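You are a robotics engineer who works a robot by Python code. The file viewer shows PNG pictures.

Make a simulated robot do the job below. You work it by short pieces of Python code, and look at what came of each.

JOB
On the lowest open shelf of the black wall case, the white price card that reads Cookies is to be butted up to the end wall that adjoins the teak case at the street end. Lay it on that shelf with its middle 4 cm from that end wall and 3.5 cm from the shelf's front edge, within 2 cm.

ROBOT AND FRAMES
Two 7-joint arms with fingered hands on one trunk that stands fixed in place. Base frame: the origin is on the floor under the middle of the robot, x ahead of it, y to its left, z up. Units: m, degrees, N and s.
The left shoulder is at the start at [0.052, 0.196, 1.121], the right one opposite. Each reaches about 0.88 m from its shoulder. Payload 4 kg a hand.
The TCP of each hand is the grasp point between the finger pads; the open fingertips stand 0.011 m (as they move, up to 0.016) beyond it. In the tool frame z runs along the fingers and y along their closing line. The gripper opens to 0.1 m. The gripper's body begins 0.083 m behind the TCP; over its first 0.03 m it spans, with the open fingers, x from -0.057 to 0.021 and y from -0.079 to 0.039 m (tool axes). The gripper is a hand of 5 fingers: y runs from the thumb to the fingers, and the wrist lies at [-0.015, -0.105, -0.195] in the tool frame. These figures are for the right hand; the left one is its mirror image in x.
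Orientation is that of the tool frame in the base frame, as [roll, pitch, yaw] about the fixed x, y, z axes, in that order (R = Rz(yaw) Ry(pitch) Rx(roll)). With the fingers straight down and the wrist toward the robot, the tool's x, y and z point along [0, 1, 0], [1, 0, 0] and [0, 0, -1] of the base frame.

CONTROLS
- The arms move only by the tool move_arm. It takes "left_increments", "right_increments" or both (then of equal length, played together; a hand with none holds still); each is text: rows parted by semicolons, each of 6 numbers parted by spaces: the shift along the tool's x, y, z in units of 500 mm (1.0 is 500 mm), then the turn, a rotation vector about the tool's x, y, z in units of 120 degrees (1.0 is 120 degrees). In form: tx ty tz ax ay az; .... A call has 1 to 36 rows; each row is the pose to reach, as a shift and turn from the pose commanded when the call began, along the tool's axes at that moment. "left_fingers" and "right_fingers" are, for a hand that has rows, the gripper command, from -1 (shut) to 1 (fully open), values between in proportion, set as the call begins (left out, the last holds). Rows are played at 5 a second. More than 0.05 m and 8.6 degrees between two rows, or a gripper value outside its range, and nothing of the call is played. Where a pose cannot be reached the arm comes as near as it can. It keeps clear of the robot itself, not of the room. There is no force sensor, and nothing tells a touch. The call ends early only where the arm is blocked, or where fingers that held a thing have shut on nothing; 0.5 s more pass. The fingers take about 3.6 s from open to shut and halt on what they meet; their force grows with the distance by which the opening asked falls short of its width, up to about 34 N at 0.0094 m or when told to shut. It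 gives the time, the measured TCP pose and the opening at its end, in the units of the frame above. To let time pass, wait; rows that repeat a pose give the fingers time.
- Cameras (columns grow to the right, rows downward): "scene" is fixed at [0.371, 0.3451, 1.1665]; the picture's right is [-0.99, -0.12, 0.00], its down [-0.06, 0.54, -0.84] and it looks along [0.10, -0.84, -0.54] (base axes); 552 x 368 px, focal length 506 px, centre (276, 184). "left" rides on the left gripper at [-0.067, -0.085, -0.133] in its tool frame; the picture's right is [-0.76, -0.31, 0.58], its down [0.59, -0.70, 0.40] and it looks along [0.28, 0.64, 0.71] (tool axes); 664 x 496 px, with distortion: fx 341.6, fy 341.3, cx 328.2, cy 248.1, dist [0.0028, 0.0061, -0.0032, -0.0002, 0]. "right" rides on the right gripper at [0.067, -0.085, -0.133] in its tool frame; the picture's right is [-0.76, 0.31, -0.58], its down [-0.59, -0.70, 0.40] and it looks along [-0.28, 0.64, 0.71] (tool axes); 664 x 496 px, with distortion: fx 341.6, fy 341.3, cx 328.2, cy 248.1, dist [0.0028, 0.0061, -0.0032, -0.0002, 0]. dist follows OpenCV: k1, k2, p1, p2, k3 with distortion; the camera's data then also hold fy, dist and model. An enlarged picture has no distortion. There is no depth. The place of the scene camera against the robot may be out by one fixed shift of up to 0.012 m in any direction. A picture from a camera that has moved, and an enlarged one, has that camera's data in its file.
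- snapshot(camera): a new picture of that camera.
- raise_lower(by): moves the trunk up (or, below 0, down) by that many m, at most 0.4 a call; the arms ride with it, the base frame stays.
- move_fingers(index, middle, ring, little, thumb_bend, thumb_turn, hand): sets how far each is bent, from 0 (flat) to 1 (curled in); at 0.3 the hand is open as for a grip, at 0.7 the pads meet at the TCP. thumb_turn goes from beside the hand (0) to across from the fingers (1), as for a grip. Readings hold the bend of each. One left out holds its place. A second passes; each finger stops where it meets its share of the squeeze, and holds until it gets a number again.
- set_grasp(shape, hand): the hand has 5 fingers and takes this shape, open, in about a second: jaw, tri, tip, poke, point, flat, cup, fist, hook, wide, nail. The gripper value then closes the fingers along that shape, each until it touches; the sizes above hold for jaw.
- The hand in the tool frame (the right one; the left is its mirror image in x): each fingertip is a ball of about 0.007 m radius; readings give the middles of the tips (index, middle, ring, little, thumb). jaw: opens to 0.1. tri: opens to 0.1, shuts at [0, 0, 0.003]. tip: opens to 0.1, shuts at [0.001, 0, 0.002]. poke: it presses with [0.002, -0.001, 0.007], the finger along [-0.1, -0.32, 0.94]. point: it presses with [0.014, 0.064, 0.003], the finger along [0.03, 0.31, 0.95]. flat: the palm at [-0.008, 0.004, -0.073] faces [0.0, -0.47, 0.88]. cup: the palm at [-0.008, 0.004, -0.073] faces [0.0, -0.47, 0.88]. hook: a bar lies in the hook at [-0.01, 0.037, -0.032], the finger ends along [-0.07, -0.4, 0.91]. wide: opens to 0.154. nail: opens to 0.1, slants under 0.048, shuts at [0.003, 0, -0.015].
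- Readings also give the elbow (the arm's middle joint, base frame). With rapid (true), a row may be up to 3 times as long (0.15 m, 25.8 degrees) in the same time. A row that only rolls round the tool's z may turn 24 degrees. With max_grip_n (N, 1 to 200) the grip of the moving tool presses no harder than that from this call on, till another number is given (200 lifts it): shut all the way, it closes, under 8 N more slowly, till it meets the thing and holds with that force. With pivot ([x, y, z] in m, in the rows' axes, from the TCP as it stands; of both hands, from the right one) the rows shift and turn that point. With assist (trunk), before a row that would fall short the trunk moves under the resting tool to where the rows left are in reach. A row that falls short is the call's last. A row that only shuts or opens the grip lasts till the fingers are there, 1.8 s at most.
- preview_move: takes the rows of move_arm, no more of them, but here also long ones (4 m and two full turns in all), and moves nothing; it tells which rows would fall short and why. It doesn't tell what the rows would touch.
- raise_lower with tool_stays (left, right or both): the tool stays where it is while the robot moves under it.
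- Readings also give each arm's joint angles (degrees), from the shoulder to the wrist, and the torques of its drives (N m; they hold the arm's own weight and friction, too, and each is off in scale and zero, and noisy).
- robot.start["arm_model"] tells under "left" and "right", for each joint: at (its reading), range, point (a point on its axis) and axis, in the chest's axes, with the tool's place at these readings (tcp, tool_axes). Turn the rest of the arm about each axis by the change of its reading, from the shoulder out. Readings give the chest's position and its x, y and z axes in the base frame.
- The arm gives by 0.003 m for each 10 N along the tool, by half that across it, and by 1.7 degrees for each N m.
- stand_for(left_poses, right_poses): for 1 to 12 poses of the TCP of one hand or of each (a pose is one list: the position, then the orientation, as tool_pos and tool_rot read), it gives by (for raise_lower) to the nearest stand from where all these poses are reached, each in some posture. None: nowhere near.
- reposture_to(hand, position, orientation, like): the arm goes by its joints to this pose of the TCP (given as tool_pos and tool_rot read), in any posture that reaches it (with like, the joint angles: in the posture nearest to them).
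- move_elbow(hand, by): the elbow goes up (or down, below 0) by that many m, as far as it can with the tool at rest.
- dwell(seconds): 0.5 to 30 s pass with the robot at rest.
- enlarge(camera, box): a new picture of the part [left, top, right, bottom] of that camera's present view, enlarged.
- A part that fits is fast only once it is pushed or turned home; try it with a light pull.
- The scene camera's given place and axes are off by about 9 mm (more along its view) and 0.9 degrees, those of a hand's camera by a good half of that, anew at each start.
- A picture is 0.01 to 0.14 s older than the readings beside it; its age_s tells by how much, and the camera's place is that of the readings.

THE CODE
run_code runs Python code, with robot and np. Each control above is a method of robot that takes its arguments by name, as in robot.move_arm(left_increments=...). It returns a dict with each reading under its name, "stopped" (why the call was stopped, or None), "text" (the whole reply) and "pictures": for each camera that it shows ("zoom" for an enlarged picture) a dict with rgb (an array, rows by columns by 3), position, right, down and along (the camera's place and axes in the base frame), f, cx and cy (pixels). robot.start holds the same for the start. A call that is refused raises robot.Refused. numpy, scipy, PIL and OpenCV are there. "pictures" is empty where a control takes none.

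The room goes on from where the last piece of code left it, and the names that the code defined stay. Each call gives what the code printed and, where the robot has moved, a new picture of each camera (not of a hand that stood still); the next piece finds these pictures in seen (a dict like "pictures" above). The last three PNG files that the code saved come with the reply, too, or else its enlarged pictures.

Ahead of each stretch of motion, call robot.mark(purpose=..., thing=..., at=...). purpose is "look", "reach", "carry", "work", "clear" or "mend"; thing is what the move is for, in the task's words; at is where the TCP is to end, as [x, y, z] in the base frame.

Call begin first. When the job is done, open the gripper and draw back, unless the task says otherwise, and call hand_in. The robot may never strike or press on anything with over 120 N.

Request:
begin()

```text
The code runs in /workdir/runs/start0.
clock: 0.0
left_tool_pos: [0.3818, -0.0113, 0.8079]
left_tool_rot: [180.0, 0.0, 90.0]
left_grip_width: 0.0999
left_shape: jaw
left_bend: [0.3, 0.3, 0.3, 0.3, 0.3, 0.98]
left_fingertips: [[-0.0061, 0.0556, 0.0009], [0.0106, 0.057, 0.0038], [0.0278, 0.0583, 0.0005], [0.0428, 0.0532, -0.0207], [0.0005, -0.0584, 0.0032]]
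left_joint angles: [9.1, -5.6, -39.5, 133.2, -25.9, -106.7, 24.3]
left_joint torques: [5.42, -5.23, -0.36, 4.49, -0.35, 0.87, 0.03]
left_elbow: [0.0935, 0.1425, 0.7799]
right_tool_pos: [0.331, -0.3702, 0.8382]
right_tool_rot: [180.0, 0.0, 90.1]
right_grip_width: 0.0998
right_shape: jaw
right_bend: [0.3, 0.3, 0.3, 0.3, 0.3, 0.98]
right_fingertips: [[0.0066, 0.0554, -0.0003], [-0.011, 0.0564, 0.0038], [-0.0281, 0.0567, 0.0002], [-0.043, 0.053, -0.0214], [-0.0001, -0.0578, 0.0032]]
right_joint angles: [-39.3, 52.1, 41.6, 142.4, 51.6, -69.7, 23.6]
right_joint torques: [0.84, 8.66, 5.85, 2.96, -0.43, 0.73, 0.05]
right_elbow: [-0.0714, -0.481, 0.9704]
trunk travel left (down, up): [-0.32, 0.427]
chest position: [0.033, -0.0002, 1.124]
chest axes: [[0.9943, -0.0004, -0.1068], [0.0004, 1.0, 0.0002], [0.1068, -0.0002, 0.9943]]
at 0 s; pictures: scene, right, left
```

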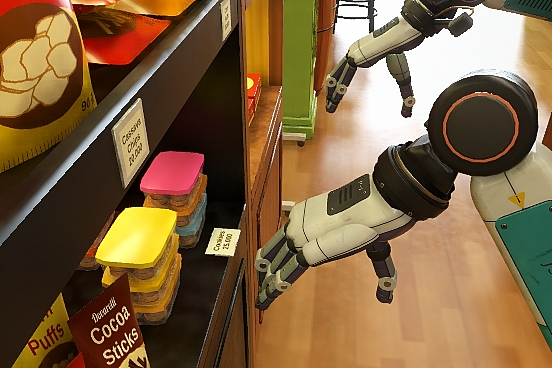

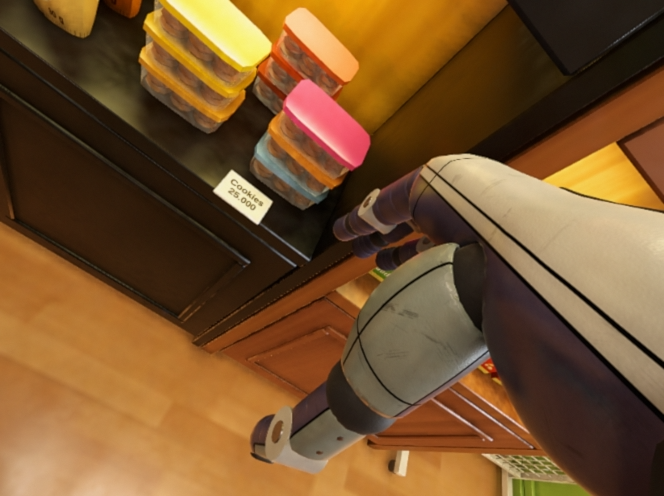

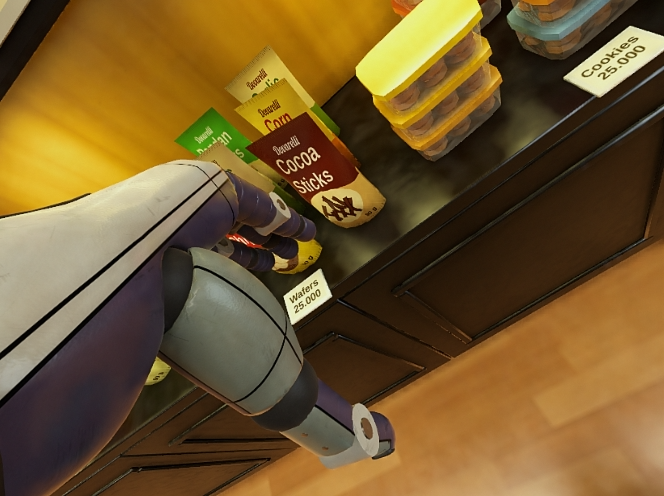

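```python
import json
S=robot.start
print(S.keys())
for k,p in S['pictures'].items():
    print(k,{a:(b if a!='rgb' else b.shape) for a,b in p.items()})
print(S['arm_model'])
a=robot.enlarge(camera='right',box=[190,130,370,290])
b=robot.enlarge(camera='scene',box=[170,170,290,290])
c=robot.enlarge(camera='left',box=[504,0,664,130])
for z in (a,b,c):
    p=z['pictures']['zoom'];print({a:(b if a!='rgb' else b.shape) for a,b in p.items()})
```

```text
dict_keys(['stopped', 'text', 'clock', 'left_tool_pos', 'left_tool_rot', 'left_grip_width', 'left_shape', 'left_bend', 'left_fingertips', 'left_joint angles', 'left_joint torques', 'left_elbow', 'right_tool_pos', 'right_tool_rot', 'right_grip_width', 'right_shape', 'right_bend', 'right_fingertips', 'right_joint angles', 'right_joint torques', 'right_elbow', 'trunk travel left (down, up)', 'chest position', 'chest axes', 'pictures', 'arm_model'])
scene {'position': array([0.371 , 0.3451, 1.1665]), 'right': array([-0.9931, -0.117 ,  0.    ]), 'down': array([-0.063 ,  0.5351, -0.8424]), 'along': array([ 0.0985, -0.8366, -0.5388]), 'f': 505.5, 'cx': 276.0, 'cy': 184.0, 'age_s': 0.115, 'rgb': (368, 552, 3)}
right {'position': array([ 0.2469, -0.3032,  0.9692]), 'right': array([ 0.308 , -0.7568,  0.5764]), 'down': array([-0.704 , -0.5889, -0.3969]), 'along': array([ 0.6399, -0.2836, -0.7142]), 'f': 341.6, 'cx': 328.2, 'cy': 248.1, 'fy': 341.3, 'dist': array([ 0.0028,  0.0061, -0.0032, -0.0002,  0.    ]), 'model': 'radial', 'age_s': 0.113, 'rgb': (496, 664, 3)}
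left {'position': array([ 0.2964, -0.0767,  0.9406]), 'right': array([-0.3073, -0.7572, -0.5765]), 'down': array([-0.7029,  0.5889, -0.3987]), 'along': array([ 0.6413,  0.2826, -0.7133]), 'f': 341.6, 'cx': 328.2, 'cy': 248.1, 'fy': 341.3, 'dist': array([ 0.0028,  0.0061, -0.0032, -0.0002,  0.    ]), 'model': 'radial', 'age_s': 0.121, 'rgb': (496, 664, 3)}
{'left': {'at': [9.09, -5.62, -39.45, 133.23, -25.88, -106.71, 24.26], 'range': [[-66.0, 170.0], [-23.0, 147.0], [-147.0, 147.0], [2.0, 144.0], [-164.0, 164.0], [-115.0, 115.0], [-172.0, 172.0]], 'point': [[0.0197, 0.1254, 0.0002], [0.0197, 0.1964, 0.0002], [0.0359, 0.1863, -0.1009], [0.0966, 0.1435, -0.3314], [0.1604, 0.0882, -0.2676], [0.2553, 0.0034, -0.0937], [0.2929, 0.0034, -0.1339]], 'axis': [[0.0, -1.0, 0.0002], [0.9874, 0.0, 0.1583], [-0.1575, 0.0981, 0.9826], [-0.6394, -0.7684, -0.0258], [-0.4404, 0.3936, -0.8069], [-0.3002, -0.9116, -0.2808], [-0.6837, 0.0004, 0.7298]], 'slides': [False, False, False, False, False, False, False], 'tcp': [0.3807, -0.0117, -0.2763], 'tool_axes': [[0.0004, 1.0, -0.0002], [0.9943, -0.0004, 0.1069], [0.1069, -0.0002, -0.9943]]}, 'right': {'at': [-39.31, 52.14, 41.56, 142.39, 51.64, -69.74, 23.64], 'range': [[-66.0, 170.0], [-23.0, 147.0], [-147.0, 147.0], [2.0, 144.0], [-164.0, 164.0], [-115.0, 115.0], [-172.0, 172.0]], 'point': [[0.0197, -0.125, 0.0003], [0.0197, -0.196, 0.0003], [-0.0204, -0.2773, -0.0486], [-0.086, -0.4794, -0.1648], [0.0163, -0.4656, -0.1413], [0.2023, -0.3844, -0.0693], [0.2399, -0.3844, -0.1094]], 'axis': [[0.0, -1.0, 0.0002], [-0.7739, 0.0001, 0.6333], [-0.3887, -0.7896, -0.4749], [-0.1393, -0.4591, 0.8774], [0.8637, 0.377, 0.3344], [0.2933, -0.9157, 0.2748], [0.6835, -0.0001, -0.7299]], 'slides': [False, False, False, False, False, False, False], 'tcp': [0.3277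, -0.3695, -0.2519], 'tool_axes': [[-0.0007, 1.0, -0.0008], [0.9943, 0.0007, 0.1066], [0.1066, -0.0007, -0.9943]]}}
{'position': array([ 0.2469, -0.3032,  0.9692]), 'right': array([ 0.308 , -0.7568,  0.5764]), 'down': array([-0.704 , -0.5889, -0.3969]), 'along': array([ 0.6399, -0.2836, -0.7142]), 'f': 1064.2, 'cx': 481.9, 'cy': 366.6, 'age_s': 0.113, 'rgb': (498, 664, 3)}
{'position': array([0.371 , 0.3451, 1.1665]), 'right': array([-0.9931, -0.117 ,  0.    ]), 'down': array([-0.063 ,  0.5351, -0.8424]), 'along': array([ 0.0985, -0.8366, -0.5388]), 'f': 1550.3, 'cx': 417.1, 'cy': 42.9, 'age_s': 0.115, 'rgb': (368, 552, 3)}
{'position': array([ 0.2964, -0.0767,  0.9406]), 'right': array([-0.3073, -0.7572, -0.5765]), 'down': array([-0.7029,  0.5889, -0.3987]), 'along': array([ 0.6413,  0.2826, -0.7133]), 'f': 1316.0, 'cx': -630.1, 'cy': 943.6, 'age_s': 0.121, 'rgb': (498, 664, 3)}
at 0 s; pictures: 002_zoom.png, 003_zoom.png, 004_zoom.png
```

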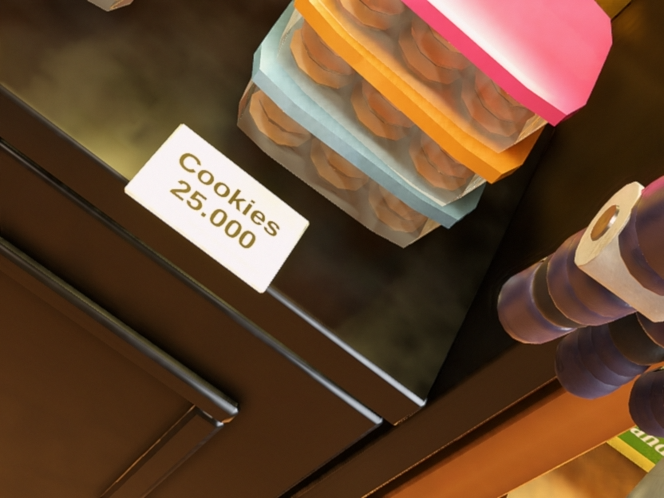

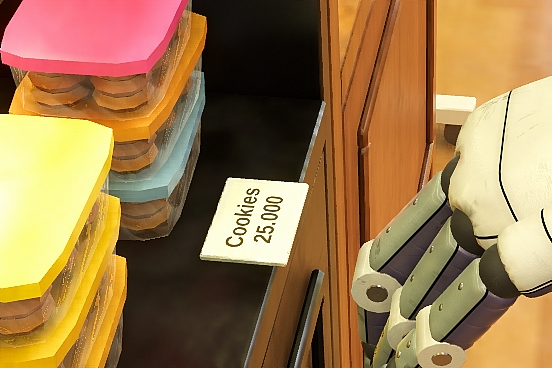

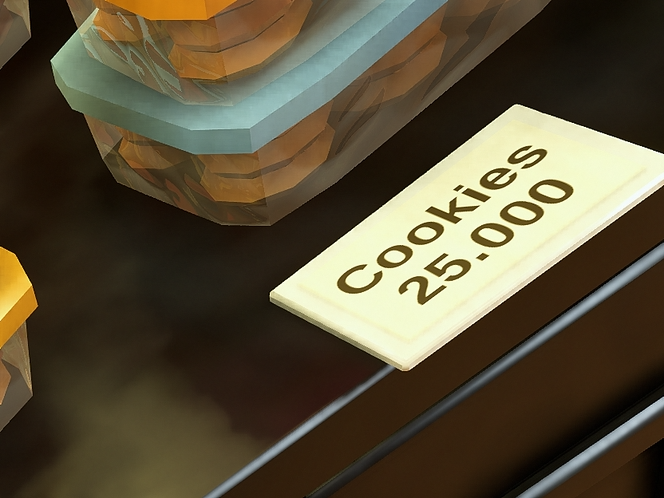

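```python
ZR=a['pictures']['zoom'] if isinstance(a,dict) else None
ZS=b['pictures']['zoom'];ZL=c['pictures']['zoom']
import cv2
def ray(p,uv):
    u,v=uv
    if 'dist' in p:
        K=np.array([[p['f'],0,p['cx']],[0,p['fy'],p['cy']],[0,0,1]])
        x,y=cv2.undistortPoints(np.array([[[u,v]]],float),K,np.array(p['dist'],float))[0,0]
    else:
        x=(u-p['cx'])/p['f'];y=(v-p['cy'])/p['f']
    d=p['right']*x+p['down']*y+p['along']
    return np.array(p['position']),d/np.linalg.norm(d)
def tri(*obs):
    A=np.zeros((3,3));B=np.zeros(3);rs=[ray(*o) for o in obs]
    for o,d in rs:
        M=np.eye(3)-np.outer(d,d);A+=M;B+=M@o
    X=np.linalg.solve(A,B)
    return X.round(4),[round(float(np.linalg.norm(np.cross(X-o,d))),4) for o,d in rs]
def onz(p,uv,z):
    o,d=ray(p,uv);return (o+d*(z-o[2])/d[2]).round(4)
def proj(p,X):
    d=np.array(X)-p['position'];z=d@p['along']
    return np.array([p['cx']+p['f']*(d@p['right'])/z,p['cy']+p.get('fy',p['f'])*(d@p['down'])/z])
R_={'A':(182,124),'B':(125,189),'C':(262,292),'D':(309,222),'E':(425,402)}
S_={'A':(201,256),'B':(287,263),'C':(309,184),'D':(228,178),'E':(324,102)}
L_={'A':(271,292),'B':(407,366),'D':(517,104)}
for k in R_:
    print(k,'RS',tri((ZR,R_[k]),(ZS,S_[k])))
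    if k in L_:
        print(k,'RL',tri((ZR,R_[k]),(ZL,L_[k])));print(k,'all',tri((ZR,R_[k]),(ZL,L_[k]),(ZS,S_[k])))
z1=robot.enlarge(camera='scene',box=[100,0,340,200])
z2=robot.enlarge(camera='right',box=[220,0,664,330])
z3=robot.enlarge(camera='scene',box=[60,130,340,368])
```

```text
A RS (array([ 0.5607, -0.275 ,  0.6231]), [0.0002, 0.0002])
A RL (array([ 0.5851, -0.2732,  0.5998]), [0.0021, 0.0021])
A all (array([ 0.5636, -0.2695,  0.623 ]), [0.0057, 0.0098, 0.0053])
B RS (array([ 0.5144, -0.2748,  0.6237]), [0.0009, 0.0009])
B RL (array([ 0.5377, -0.2731,  0.5986]), [0.0021, 0.0021])
B all (array([ 0.5179, -0.2692,  0.623 ]), [0.0059, 0.0104, 0.006])
C RS (array([ 0.5134, -0.3398,  0.626 ]), [0.0001, 0.0001])
D RS (array([ 0.56  , -0.3401,  0.6254]), [0.0003, 0.0003])
D RL (array([ 0.5858, -0.343 ,  0.5993]), [0.0018, 0.0018])
D all (array([ 0.5635, -0.3351,  0.6239]), [0.0055, 0.0104, 0.006])
E RS (array([ 0.5188, -0.4223,  0.6253]), [0.0002, 0.0002])
at 0 s; pictures: 005_zoom.png, 006_zoom.png, 007_zoom.png
```

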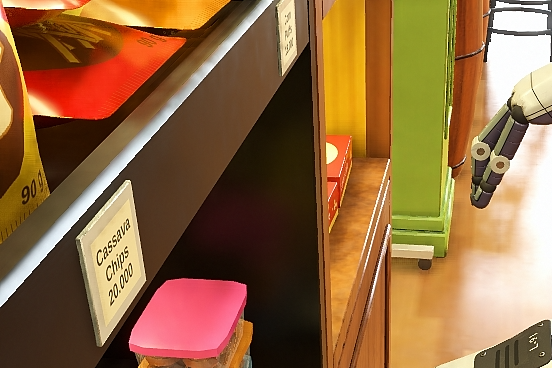

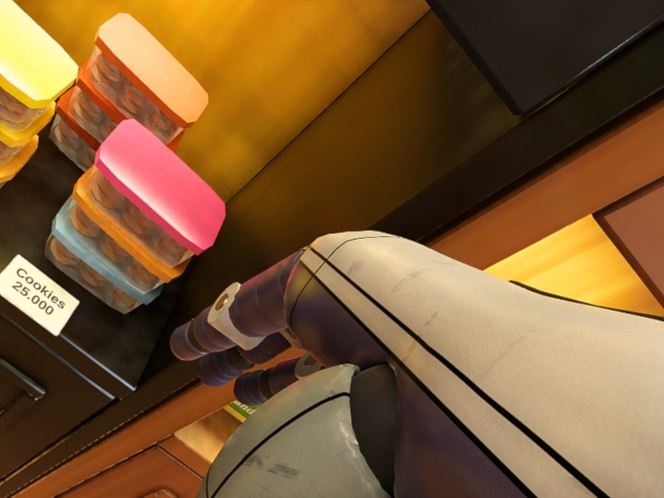

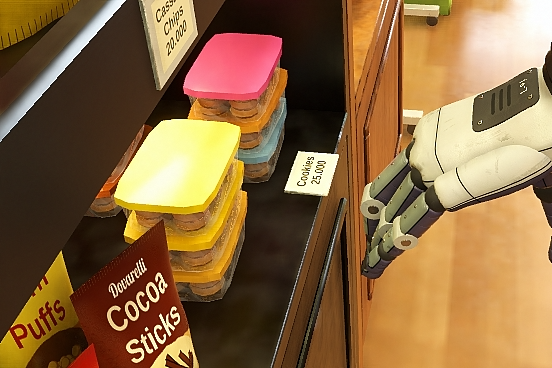

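```python
Z1=z1['pictures']['zoom'];Z2=z2['pictures']['zoom'];Z3=z3['pictures']['zoom']
print('fascia corner',tri((Z2,(519,113)),(Z1,(308,50))))
for n,uv in dict(stackFR=(403,247),stackFL=(263,152),stackL=(237,122),stackR=(440,226),wall1=(427,402),wall2=(500,250),edge0=(0,84),edge1=(270,289)).items(): print(n,onz(ZR,uv,0.62))
def zoom(cam,box): return robot.enlarge(camera=cam,box=box)['pictures']['zoom']
F1=zoom('scene',[310,50,430,130])
F2=zoom('scene',[245,225,405,325])
F3=zoom('right',[320,180,440,280])
```

```text
fascia corner (array([ 0.5208, -0.4207,  0.9478]), [0.0047, 0.0047])
stackFR [ 0.5882 -0.3823  0.62  ]
stackFL [ 0.5802 -0.3075  0.62  ]
stackL [ 0.5846 -0.2912  0.62  ]
stackR [ 0.6146 -0.393   0.62  ]
wall1 [ 0.5239 -0.425   0.62  ]
wall2 [ 0.6285 -0.4258  0.62  ]
edge0 [ 0.5229 -0.2167  0.62  ]
edge1 [ 0.5218 -0.3425  0.62  ]
at 0 s; pictures: 008_zoom.png, 009_zoom.png, 010_zoom.png
```

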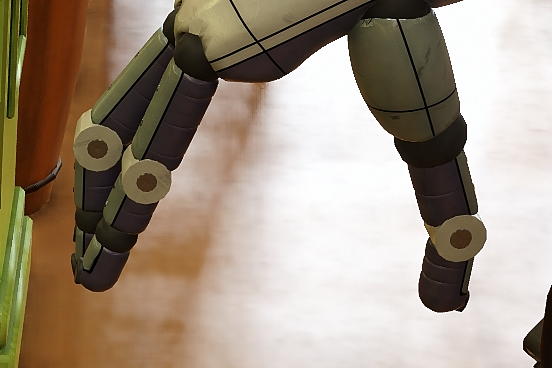

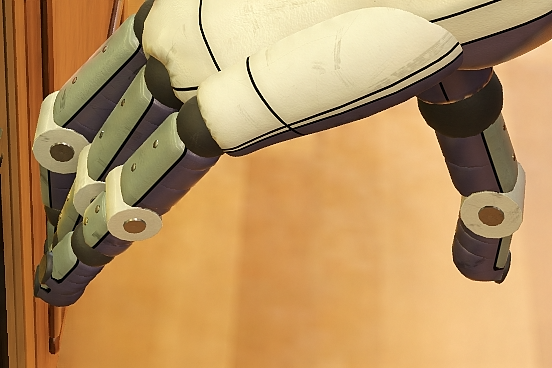

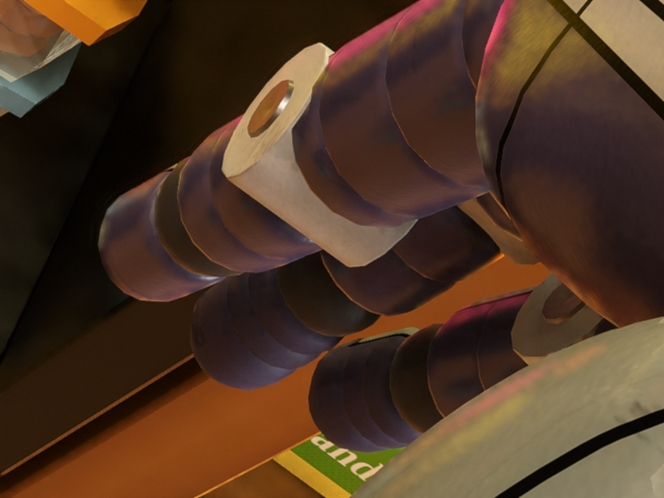

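```python
from scipy.spatial.transform import Rotation as Rot
from PIL import Image, ImageDraw
def Rm(rpy): return Rot.from_euler('xyz',rpy,degrees=True).as_matrix()
def tips(r,h): return np.array(r[h+'_tool_pos'])+np.array(r[h+'_fingertips'])@Rm(r[h+'_tool_rot']).T
def overlay(p,pts,rad=0.007):
    im=Image.fromarray(p['rgb'].astype(np.uint8));d=ImageDraw.Draw(im)
    for X in pts:
        u,v=proj(p,X);r=p['f']*rad/((X-p['position'])@p['along'])
        d.ellipse([u-r,v-r,u+r,v+r],outline=(0,255,0))
    return im
F4=zoom('right',[230,385,350,485])
ims=[overlay(F1,tips(S,'right')),overlay(F2,tips(S,'left')),overlay(F3,tips(S,'right')),overlay(F4,tips(S,'right'))]
W=Image.new('RGB',(1328,866))
W.paste(ims[0],(0,0));W.paste(ims[1],(664,0));W.paste(ims[2],(0,368));W.paste(ims[3],(664,368));W.save('ov.png')
for p,h in ((F1,'right'),(F2,'left'),(F3,'right'),(F4,'right')):
    print([proj(p,X).round(0).tolist() for X in tips(S,h)],p['f'])
```

```text
[[48.0, 303.0], [46.0, 292.0], [48.0, 262.0], [63.0, 187.0], [391.0, 321.0]] 2325.5
[[25.0, 233.0], [11.0, 282.0], [-4.0, 319.0], [3.0, 307.0], [425.0, 289.0]] 1744.1
[[187.0, 246.0], [274.0, 342.0], [394.0, 410.0], [611.0, 439.0], [-163.0, 1298.0]] 1700.5
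[[634.0, -773.0], [721.0, -678.0], [840.0, -610.0], [1056.0, -581.0], [285.0, 274.0]] 1692.4
at 0 s; pictures: ov.png
```

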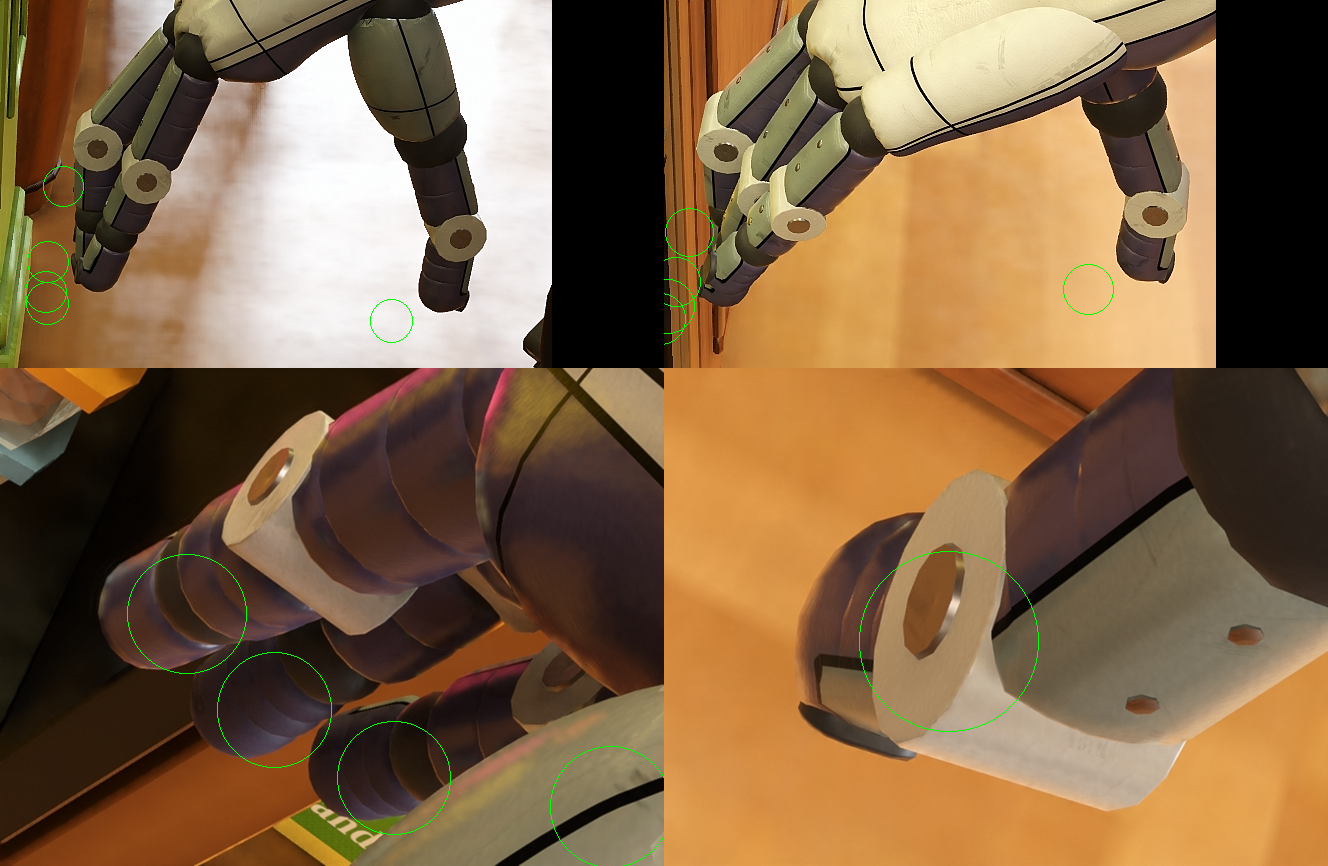

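```python
F5=zoom('left',[224,180,344,280]);F6=zoom('left',[314,385,434,485])
G1=zoom('left',[230,30,430,230]);G2=zoom('scene',[30,260,170,368]);G3=zoom('left',[380,130,664,370]);G4=zoom('right',[150,220,330,360])
W=Image.new('RGB',(1328,498));W.paste(overlay(F5,tips(S,'left')),(0,0));W.paste(overlay(F6,tips(S,'left')),(664,0));W.save('o1.png')
W=Image.new('RGB',(1328,498));W.paste(overlay(G1,[]),(0,0));W.paste(overlay(G2,[]),(664,0));W.save('o2.png')
W=Image.new('RGB',(1328,498));W.paste(overlay(G3,[]),(0,0));W.paste(overlay(G4,[]),(664,0));W.save('o3.png')
for p,h in ((F5,'left'),(F6,'left')):
    print([proj(p,X).round(0).tolist() for X in tips(S,h)],p['f'])
```

```text
[[458.0, 247.0], [369.0, 331.0], [250.0, 394.0], [40.0, 432.0], [810.0, 1286.0]] 1700.5
[[11.0, -773.0], [-78.0, -689.0], [-196.0, -626.0], [-404.0, -588.0], [361.0, 261.0]] 1692.4
at 0 s; pictures: o1.png, o2.png, o3.png
```

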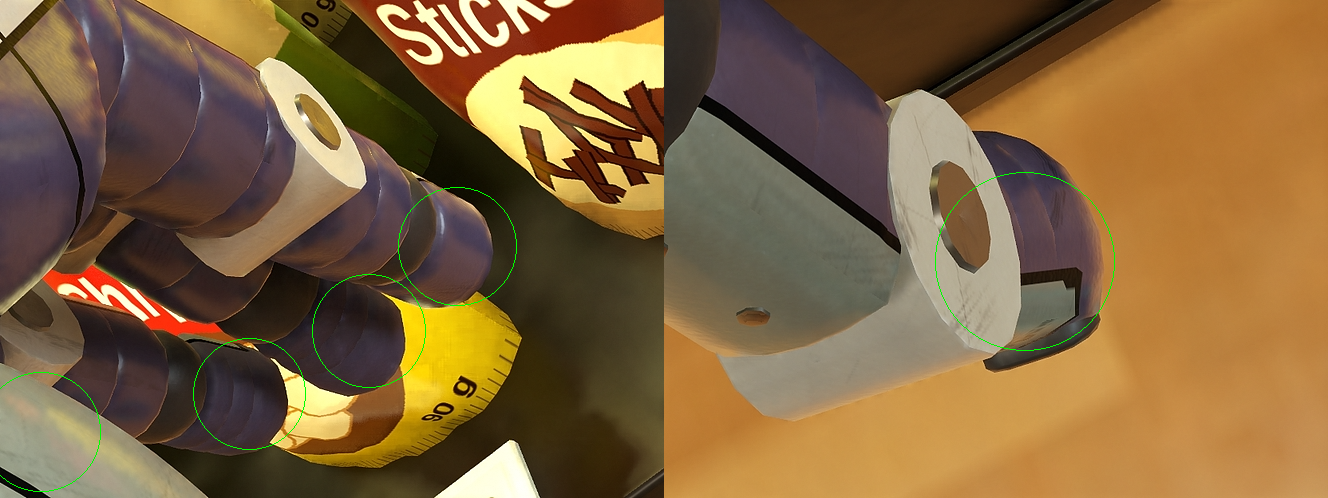

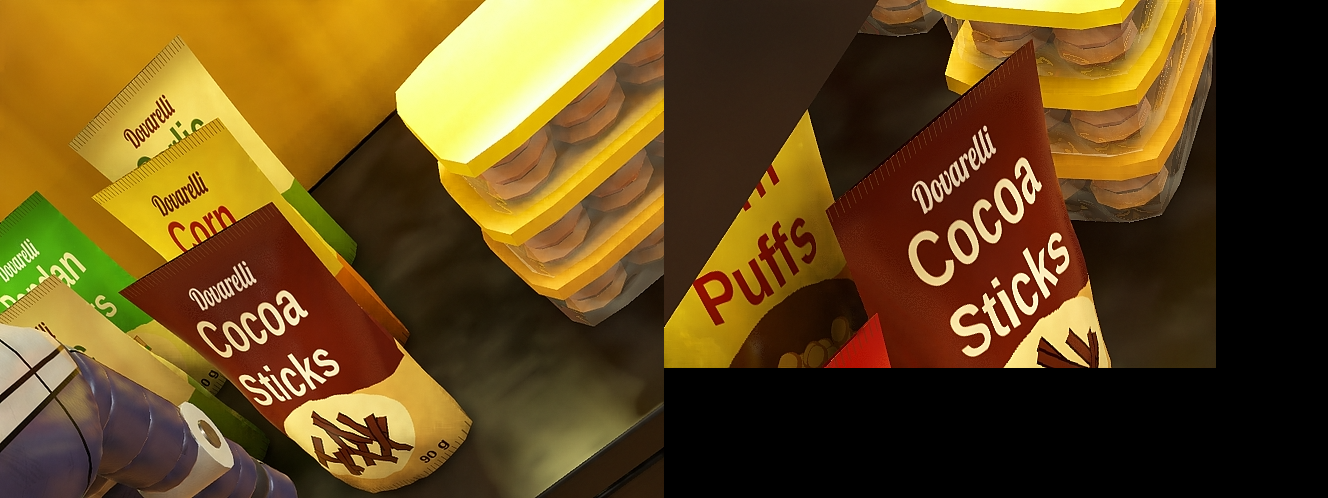

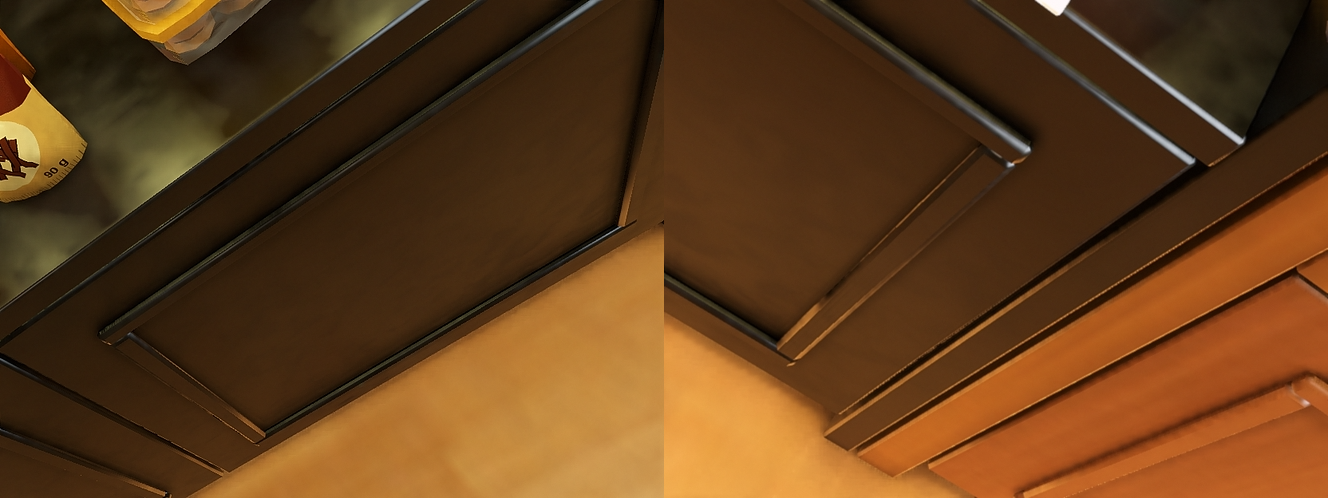

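```python
from scipy.optimize import least_squares
def corr(p,c):
    q=dict(p);M=np.array([p['right'],p['down'],p['along']]).T
    U,_,Vt=np.linalg.svd(M);M=U@Vt
    q['position']=p['position']+M@c[:3];M2=M@Rot.from_rotvec(c[3:]).as_matrix()
    q['right'],q['down'],q['along']=M2.T;return q
TR=tips(S,'right');TL=tips(S,'left')
known=[('s',F1,(99,271),TR[0],4),('s',F1,(440,291),TR[4],4),('s',F2,(478,256),TL[4],5),('s',F2,(59,282),TL[2],10),
('r',F3,(157,243),TR[0],9),('r',F3,(248,333),TR[1],9),('r',F3,(365,396),TR[2],9),('r',F4,(230,265),TR[4],20),
('l',F5,(435,247),TL[0],9),('l',F5,(348,338),TL[1],9),('l',F5,(232,400),TL[2],9),('l',F6,(344,250),TL[4],20)]
obs=[]
for k,v in R_.items(): obs.append(('r',ZR,v,k,2))
for k,v in S_.items(): obs.append(('s',ZS,v,k,2))
for k,v in L_.items(): obs.append(('l',ZL,v,k,3))
obs+=[('l',G1,(121,292),'c1',2),('l',G1,(272,203),'c2',2),('s',G2,(162,211),'c1',3),('s',G2,(368,39),'c2',3),
('l',G3,(619,227),'p1',3),('r',G4,(115,346),'p1',3),('r',G4,(161,435),'fl',3)]
init=dict(A=[.56,-.275,.62],B=[.514,-.275,.62],C=[.514,-.34,.62],D=[.56,-.34,.62],E=[.52,-.42,.62],c1=[.55,0,.78],c2=[.55,-.09,.78],p1=[.52,-.37,.15],fl=[.52,-.42,0])
def solve(known,obs,init):
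    names=list(init)
    def un(x): return {c:x[6*i:6*i+6] for i,c in enumerate('srl')},{n:x[18+3*i:21+3*i] for i,n in enumerate(names)}
    def res(x):
        C,P=un(x);r=[]
        for c,sp,sa in (('s',.007,.6),('r',.0035,.35),('l',.0035,.35)): r+=list(C[c][:3]/sp)+list(C[c][3:]/np.radians(sa))
        for c,p,uv,X,s in known: r+=list((proj(corr(p,C[c]),X)-uv)/s)
        for c,p,uv,k,s in obs: r+=list((proj(corr(p,C[c]),P[k])-uv)/s)
        for k in 'BCD': r.append((P[k][2]-P['A'][2])/.0003)
        r+=[(P['A'][2]-P['E'][2]-.003)/.001,P['fl'][2]/.002,(P['fl'][1]-P['E'][1])/.003]
        return np.array(r)
    x0=np.concatenate([np.zeros(18)]+[init[n] for n in names])
    s=least_squares(res,x0,x_scale=.01);C,P=un(s.x);sd=np.sqrt(np.diag(np.linalg.inv(s.jac.T@s.jac)));_,SD=un(sd)
    print('cost',s.cost,'n',len(s.fun)-len(x0),'maxres',np.abs(s.fun).max().round(2))
    for c in C: print(c,(C[c][:3]*1000).round(1),np.degrees(C[c][3:]).round(2))
    for n in P: print(n,P[n].round(4),SD[n].round(4))
    return C,P
C,P=solve(known,obs,init)
zs=P['E'][2]
for n,uv in dict(stackFR=(403,247),stackFL=(263,152),stackL=(237,122),stackR=(440,226),wall1=(427,402),wall2=(500,250),edge0=(0,84),edge1=(270,289)).items(): print(n,onz(corr(ZR,C['r']),uv,zs))
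print('fascia',tri((corr(Z2,C['r']),(519,113)),(corr(Z1,C['s']),(308,50))))
print('pink lid FR', tri((corr(Z2,C['r']),(196,252)),(corr(Z3,C['s']),(282,39))))
```

```text
cost 6.710373475978966 n 43 maxres 1.8
s [-12.6   4.5  -4.6] [-0.47 -0.35  0.01]
r [3.8 1.2 0.1] [ 0.1  -0.07  0.22]
l [ 1.5 -0.2 -2.1] [0.08 0.31 0.07]
A [ 0.5815 -0.276   0.604 ] [0.0021 0.0016 0.0025]
B [ 0.5337 -0.2755  0.604 ] [0.0018 0.0016 0.0025]
C [ 0.5334 -0.3449  0.604 ] [0.0019 0.0018 0.0025]
D [ 0.5817 -0.3452  0.604 ] [0.0022 0.002  0.0025]
E [ 0.5406 -0.4338  0.6007] [0.0021 0.0024 0.0027]
c1 [0.6378 0.0286 0.7696] [0.0025 0.0013 0.0018]
c2 [ 0.603  -0.0483  0.7707] [0.0022 0.001  0.0017]
p1 [ 0.5369 -0.3616  0.1368] [0.0058 0.0045 0.0171]
fl [ 5.451e-01 -4.354e-01  1.000e-04] [0.0043 0.0036 0.002 ]
stackFR [ 0.6098 -0.3896  0.6007]
stackFL [ 0.6017 -0.3103  0.6007]
stackL [ 0.6065 -0.293   0.6007]
stackR [ 0.6379 -0.401   0.6007]
wall1 [ 0.5413 -0.4348  0.6007]
wall2 [ 0.6524 -0.4358  0.6007]
edge0 [ 0.5412 -0.2138  0.6007]
edge1 [ 0.5395 -0.3473  0.6007]
fascia (array([ 0.5405, -0.4309,  0.9413]), [0.0019, 0.0019])
pink lid FR (array([ 0.6008, -0.3909,  0.7241]), [0.0032, 0.0032])
at 0 s; pictures: none, as the robot has not moved
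```

```python
ft=np.array(S['right_fingertips']);mid=(ft[0]+ft[1])/2
R0=Rm([180,0,90])
def handR(tilt,yaw):
    R=Rot.from_euler('y',-tilt,degrees=True).as_matrix()@R0
    d=R@(ft[0]-ft[1]);roll=-np.arctan2(d[2],d[1])
    return Rot.from_euler('z',yaw,degrees=True).as_matrix()@Rot.from_euler('x',roll).as_matrix()@R
RH=handR(20,-15)
print(Rot.from_matrix(RH).as_euler('xyz',degrees=True))
press=np.array([0.560,-0.298,0.604+0.007]);shift=np.array([0.016,-0.085,0])
for nm,pp in (('start',press),('end',press+shift)):
    t=pp-RH@mid;print(nm,'tcp',t.round(4));print((t+ft@RH.T).round(4))
    print('body',(t+np.array([[-.058,.06,-.03],[-.058,.04,-.083],[-.058,0,-.127],[.067,-.085,-.133],[-.015,-.105,-.195]])@RH.T).round(3))
cmd=[np.array(S['right_tool_pos']),Rm(S['right_tool_rot'])]
def rows(poses):
    p0,Rc=cmd;out=[]
    for p,R in poses:
        out.append(' '.join('%.5f'%v for v in np.r_[Rc.T@(p-p0)/.5,Rot.from_matrix(Rc.T@R).as_rotvec(degrees=True)/120]))
    return '; '.join(out)
def line(p1,R1,n):
    p0,Rc=cmd;rv=Rot.from_matrix(Rc.T@R1).as_rotvec();o=[]
    for i in range(1,n+1):
        s=(1-np.cos(np.pi*i/n))/2;o.append((p0+(p1-p0)*s,Rc@Rot.from_rotvec(rv*s).as_matrix()))
    return o
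def show(r):
    print('stopped',r['stopped'],'clock',r['clock'])
    for k in ('tool_pos','tool_rot','bend','fingertips','joint angles','joint torques','elbow'): print(k,r['right_'+k])
    print('cmd',cmd[0].round(4),'tips',tips(r,'right')[:3].round(4).tolist())
def go(poses,**kw):
    r=robot.move_arm(right_increments=rows(poses),**kw);cmd[0],cmd[1]=poses[-1];show(r);return r
hov=press+[-0.008,0,0.025]-RH@mid
print(robot.preview_move(right_increments=rows(line(hov,RH,12)+[(press-RH@mid,RH),(press+shift/2-RH@mid,RH),(press+shift-RH@mid,RH)]))['text'])
```

```text
[160.          11.28087972  75.        ]
start tcp [ 0.5084 -0.2855  0.5934]
[[ 0.5612 -0.289   0.611 ]
 [ 0.5588 -0.307   0.611 ]
 [ 0.5537 -0.3223  0.6178]
 [ 0.5404 -0.33    0.6393]
 [ 0.4558 -0.2761  0.5711]]
body [[ 0.541 -0.343  0.653]
 [ 0.507 -0.325  0.695]
 [ 0.458 -0.307  0.722]
 [ 0.409 -0.171  0.674]
 [ 0.352 -0.229  0.741]]
end tcp [ 0.5244 -0.3705  0.5934]
[[ 0.5772 -0.374   0.611 ]
 [ 0.5748 -0.392   0.611 ]
 [ 0.5697 -0.4073  0.6178]
 [ 0.5564 -0.415   0.6393]
 [ 0.4718 -0.3611  0.5711]]
body [[ 0.557 -0.428  0.653]
 [ 0.523 -0.41   0.695]
 [ 0.474 -0.392  0.722]
 [ 0.425 -0.256  0.674]
 [ 0.368 -0.314  0.741]]
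every row is in reach
right fingertips at the last pose, as now bent (base frame): [[0.577, -0.374, 0.61], [0.576, -0.392, 0.61], [0.57, -0.407, 0.617], [0.557, -0.415, 0.638], [0.472, -0.361, 0.571]]
at 0 s; pictures: scene
```

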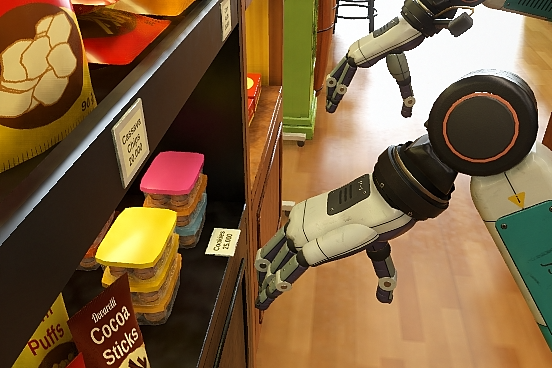

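```python
RH=handR(20,-25)
press=np.array([0.560,-0.297,0.611])
hov=press+[-0.004,0,0.018]-RH@mid
pv=robot.preview_move(right_increments=rows(line(hov,RH,13)+[(press-RH@mid,RH),(press+shift/2-RH@mid,RH),(press+shift-RH@mid,RH)]))['text'];print(pv)
assert 'every row is in reach' in pv
robot.mark(purpose='reach',thing='white price card that reads Cookies',at=(press-RH@mid).round(4).tolist())
r1=go(line(hov,RH,13))
print(r1['text'])
```

```text
every row is in reach
right fingertips at the last pose, as now bent (base frame): [[0.578, -0.374, 0.61], [0.574, -0.391, 0.61], [0.566, -0.404, 0.617], [0.551, -0.41, 0.638], [0.477, -0.342, 0.571]]
stopped None clock 3.8
tool_pos [0.5069, -0.2762, 0.6114]
tool_rot [160.1, 11.4, 65.2]
bend [0.3, 0.3, 0.3, 0.3, 0.3, 0.98]
fingertips [[0.0066, 0.0554, -0.0003], [-0.011, 0.0564, 0.0038], [-0.0281, 0.0567, 0.0002], [-0.043, 0.053, -0.0214], [-0.0001, -0.0578, 0.0032]]
joint angles [3.3, 19.2, -19.6, 98.3, -35.2, -59.0, 55.7]
joint torques [8.28, 3.85, 2.88, 6.56, -0.9, 0.38, 0.04]
elbow [0.065, -0.2979, 0.7946]
cmd [ 0.5073 -0.2757  0.6114] tips [[0.5584, -0.2887, 0.6289], [0.553, -0.306, 0.6289], [0.5454, -0.3202, 0.6357]]
clock: 3.8
left_tool_pos: [0.3819, -0.0114, 0.8078]
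left_tool_rot: [180.0, 0.0, 89.9]
left_grip_width: 0.0999
left_shape: jaw
left_bend: [0.3, 0.3, 0.3, 0.3, 0.3, 0.98]
left_fingertips: [[-0.0061, 0.0556, 0.0009], [0.0106, 0.057, 0.0038], [0.0278, 0.0583, 0.0005], [0.0428, 0.0532, -0.0207], [0.0005, -0.0584, 0.0032]]
left_joint angles: [9.1, -5.6, -39.5, 133.2, -25.9, -106.6, 24.3]
left_joint torques: [5.64, -5.56, -0.35, 4.43, -0.35, 0.89, 0.03]
left_elbow: [0.0927, 0.1462, 0.7834]
right_tool_pos: [0.5069, -0.2762, 0.6114]
right_tool_rot: [160.1, 11.4, 65.2]
right_grip_width: 0.0998
right_shape: jaw
right_bend: [0.3, 0.3, 0.3, 0.3, 0.3, 0.98]
right_fingertips: [[0.0066, 0.0554, -0.0003], [-0.011, 0.0564, 0.0038], [-0.0281, 0.0567, 0.0002], [-0.043, 0.053, -0.0214], [-0.0001, -0.0578, 0.0032]]
right_joint angles: [3.3, 19.2, -19.6, 98.3, -35.2, -59.0, 55.7]
right_joint torques: [8.28, 3.85, 2.88, 6.56, -0.9, 0.38, 0.04]
right_elbow: [0.065, -0.2979, 0.7946]
right joints allow a turn about the tool's z of: [170.0, -280.0]
trunk travel left (down, up): [-0.32, 0.427]
chest position: [0.033, -0.0001, 1.1243]
chest axes: [[0.9943, 0.0, -0.1067], [0.0, 1.0, 0.0001], [0.1067, -0.0001, 0.9943]]
at 4 s; pictures: scene, right
```

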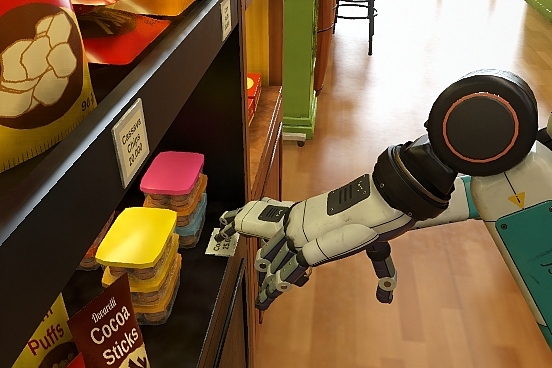

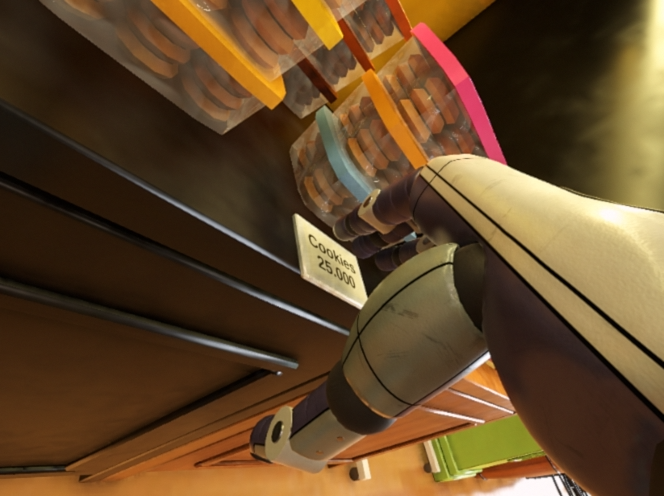

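```python
H1=zoom('right',[270,195,410,320]);H2=zoom('scene',[185,200,275,265]);H3=zoom('right',[20,330,320,496])
pts=[P[k] for k in 'ABCD']
overlay(corr(H1,C['r']),pts,0.0004).save('a.png');overlay(corr(H2,C['s']),list(tips(r1,'right')[:2])).save('b.png');overlay(corr(H3,C['r']),[P['fl'],P['p1']],.003).save('c.png')
print([proj(corr(H1,C['r']),X).round(1) for X in pts],H1['f'])
print([proj(corr(H2,C['s']),X).round(1) for X in tips(r1,'right')[:2]],H2['f'])
```

```text
[array([144.8,  73.1]), array([182.1, 317.5]), array([445.1, 463.4]), array([383.5, 244.1])] 1358.5
[array([216.8, 216.4]), array([246.9, 181.3])] 2862.1
at 4 s; pictures: a.png, b.png, c.png
```

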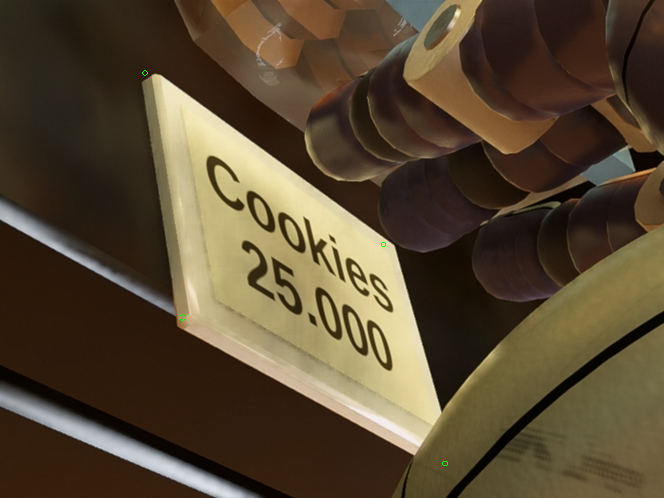

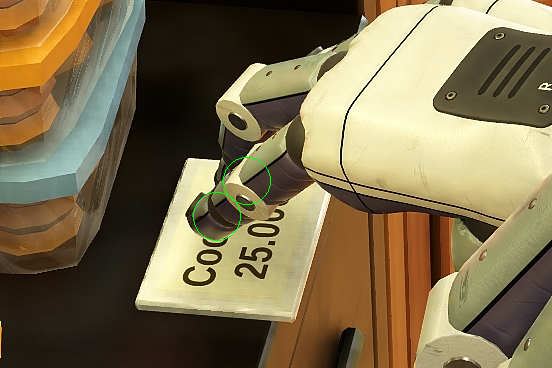

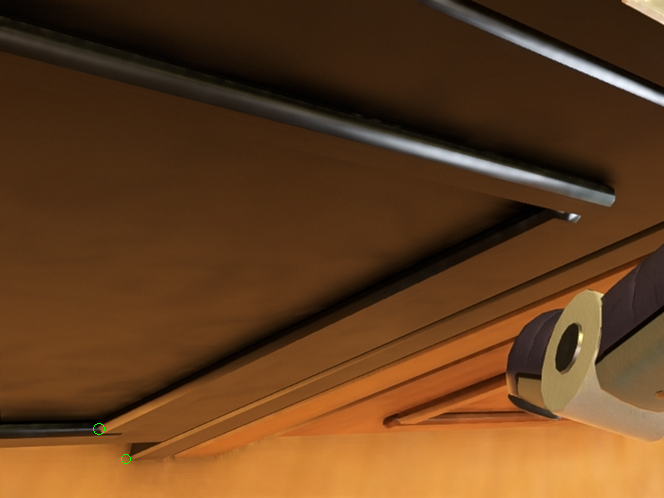

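```python
obs2=obs+[('r',H1,(158,75),'A',3),('r',H1,(191,319),'B',3),('r',H1,(396,245),'D',3),('r',H3,(100,430),'p1',4),('r',H3,(129,459),'fl',4)]
known2=known+[('s',H2,(214,216),tips(r1,'right')[0],4)]
C,P=solve(known2,obs2,P)
zs=P['E'][2]
for n,uv in dict(stackFR=(403,247),stackFL=(263,152),wall1=(427,402),wall2=(500,250),edge0=(0,84),edge1=(270,289)).items(): print(n,onz(corr(ZR,C['r']),uv,zs))
print('edge near',onz(corr(H1,C['r']),(172,310),zs),onz(corr(H1,C['r']),(0,212),zs))
cen=np.mean([P[k] for k in 'ABCD'],0);print(cen)
```

```text
cost 8.906846094699349 n 55 maxres 1.93
s [-13.5   5.4  -2.4] [-0.38 -0.22  0.  ]
r [ 3.6  1.1 -0.4] [ 0.13 -0.11  0.24]
l [ 1.4 -0.  -2.3] [0.13 0.35 0.08]
A [ 0.5797 -0.2756  0.606 ] [0.0011 0.0013 0.0009]
B [ 0.5322 -0.2747  0.6059] [0.001  0.0012 0.0009]
C [ 0.5318 -0.344   0.606 ] [0.0012 0.0014 0.0009]
D [ 0.5799 -0.3444  0.6061] [0.0011 0.0015 0.0009]
E [ 0.5389 -0.4326  0.6026] [0.0013 0.0017 0.0012]
c1 [0.6365 0.028  0.7702] [0.0018 0.001  0.0015]
c2 [ 0.602  -0.0486  0.7713] [0.0017 0.0009 0.0013]
p1 [ 0.5354 -0.3604  0.1405] [0.0029 0.0032 0.0087]
fl [ 5.450e-01 -4.349e-01  3.000e-04] [0.0024 0.0026 0.002 ]
stackFR [ 0.6078 -0.3885  0.6026]
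stackFL [ 0.5998 -0.3095  0.6026]
wall1 [ 0.5396 -0.4335  0.6026]
wall2 [ 0.6502 -0.4344  0.6026]
edge0 [ 0.5396 -0.2135  0.6026]
edge1 [ 0.5379 -0.3464  0.6026]
edge near [ 0.5355 -0.2747  0.6026] [ 0.536  -0.2428  0.6026]
[ 0.55587675 -0.30968638  0.60597629]
at 4 s; pictures: none, as the robot has not moved
```

```python
press=np.array([0.5585,-0.2965,0.6115])
robot.mark(purpose='reach',thing='white price card that reads Cookies',at=(press-RH@mid).round(4).tolist())
r2=go(line(press-RH@mid,RH,5))
AM=S['arm_model']['right']
def jac(r,pt):
    q=np.radians(np.array(r['right_joint angles'])-AM['at']);R=np.eye(3);t=np.zeros(3);J=[]
    Cx=np.array(r['chest axes']).T;cp=np.array(r['chest position'])
    for i in range(7):
        p=R@np.array(AM['point'][i])+t;ax=R@np.array(AM['axis'][i])
        J.append(np.cross(Cx@ax,pt-(Cx@p+cp)))
        Ri=Rot.from_rotvec(ax*q[i]).as_matrix();R=Ri@R;t=Ri@(t-p)+p
    return np.array(J)
def force(r,r0):
    J=jac(r,tips(r,'right')[:2].mean(0));dt=np.array(r['right_joint torques'])-r0['right_joint torques']
    w=np.array([1,1,1,1,4,4,4]);return -np.linalg.lstsq(J*w[:,None],dt*w,rcond=None)[0].round(1),dt.round(2),J[:,2].round(2)
print(force(r2,r1))
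K1=zoom('right',[270,170,410,295]);K2=zoom('scene',[185,200,275,265])
```

```text
stopped None clock 5.7
tool_pos [0.5101, -0.2744, 0.5926]
tool_rot [160.1, 11.4, 65.2]
bend [0.3, 0.3, 0.3, 0.3, 0.3, 0.98]
fingertips [[0.0075, 0.056, 0.0006], [-0.011, 0.0564, 0.0038], [-0.0281, 0.0567, 0.0002], [-0.043, 0.053, -0.0214], [-0.0001, -0.0578, 0.0032]]
joint angles [4.1, 18.0, -19.8, 94.2, -37.2, -56.5, 57.8]
joint torques [8.37, 2.58, 2.63, 6.29, -0.96, 0.27, 0.11]
elbow [0.0737, -0.2911, 0.7912]
cmd [ 0.5098 -0.2752  0.5939] tips [[0.5627, -0.2866, 0.6092], [0.5562, -0.3042, 0.6101], [0.5486, -0.3184, 0.6169]]
(array([ 1.4, -0.7, -0.8]), array([ 0.09, -1.27, -0.25, -0.27, -0.06, -0.11,  0.07]), array([ 0.51,  0.1 ,  0.16,  0.44, -0.16,  0.08,  0.01]))
at 6 s; pictures: scene, right, 027_zoom.png, 028_zoom.png
```

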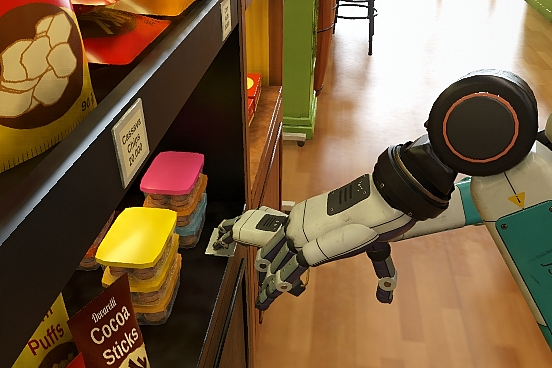

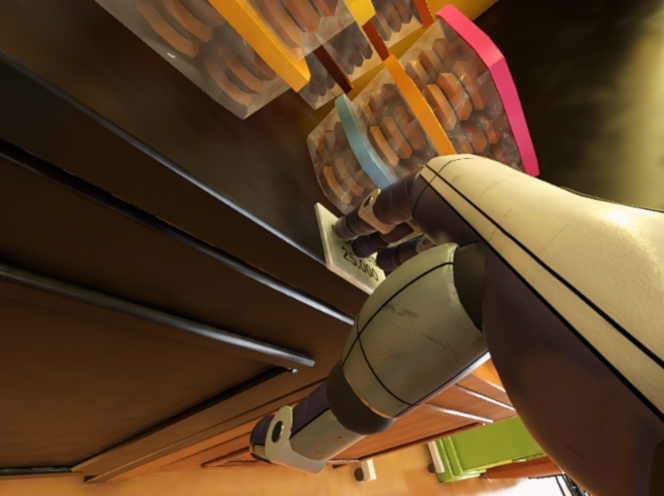

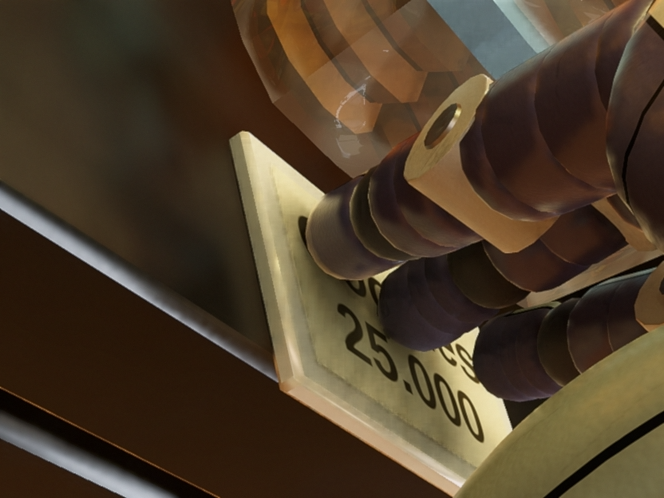

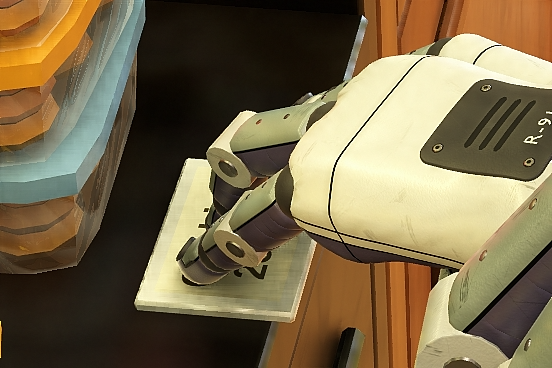

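```python
obs3=obs2+[('r',K1,(245,132),'A',3),('r',K1,(290,378),'B',3)]
C3,P3=solve(known2,obs3,P)
K3=zoom('right',[320,180,440,280])
W=Image.new('RGB',(1328,996))
g=lambda p:Image.fromarray((255*(p['rgb']/255.)**.6).astype(np.uint8))
W.paste(g(F3),(0,0));W.paste(g(K3),(0,498));W.paste(g(K3),(664,0));W.save('a.png')
def edge(p):
    x=cv2.GaussianBlur(np.log(p['rgb'].astype(np.float32)+10),(0,0),1.5)
    return np.minimum(np.sqrt((cv2.Sobel(x,-1,1,0)**2+cv2.Sobel(x,-1,0,1)**2).sum(2)),.4)
e0,e1=edge(F3),edge(K3)
for n,(l,t,r_,b_) in dict(index=(95,160,230,305),middle=(190,270,330,392),ring=(305,330,440,450),knuckle=(222,40,400,260),palm=(470,20,640,250)).items():
    m=cv2.matchTemplate(e1[t-15:b_+15,l-15:r_+15],e0[t:b_,l:r_],cv2.TM_CCOEFF_NORMED);_,mx,_,loc=cv2.minMaxLoc(m);print(n,loc[0]-15,loc[1]-15,round(mx,2))
```

```text
cost 27.94568931060619 n 59 maxres 3.97
s [-13.5   4.7  -3.6] [-0.45 -0.24  0.02]
r [ 4.   1.1 -1.1] [ 0.07 -0.15  0.35]
l [ 1.4  0.2 -2. ] [0.17 0.32 0.12]
A [ 0.5807 -0.2758  0.605 ] [0.0011 0.0013 0.0009]
B [ 0.533  -0.2746  0.6047] [0.0009 0.0012 0.0009]
C [ 0.5324 -0.3442  0.605 ] [0.0012 0.0014 0.0009]
D [ 0.5804 -0.3449  0.6052] [0.0011 0.0015 0.0009]
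E [ 0.5393 -0.433   0.6017] [0.0013 0.0016 0.0012]
c1 [0.6373 0.0282 0.7699] [0.0018 0.001  0.0015]
c2 [ 0.6026 -0.0485  0.771 ] [0.0017 0.0009 0.0013]
p1 [ 0.5354 -0.3599  0.1391] [0.0029 0.0031 0.0087]
fl [ 5.442e-01 -4.343e-01  2.000e-04] [0.0023 0.0026 0.002 ]
index 1 -1 0.49
middle 0 -1 0.58
ring 0 0 0.61
knuckle 1 0 0.7
palm 0 0 0.75
at 6 s; pictures: a.png
```

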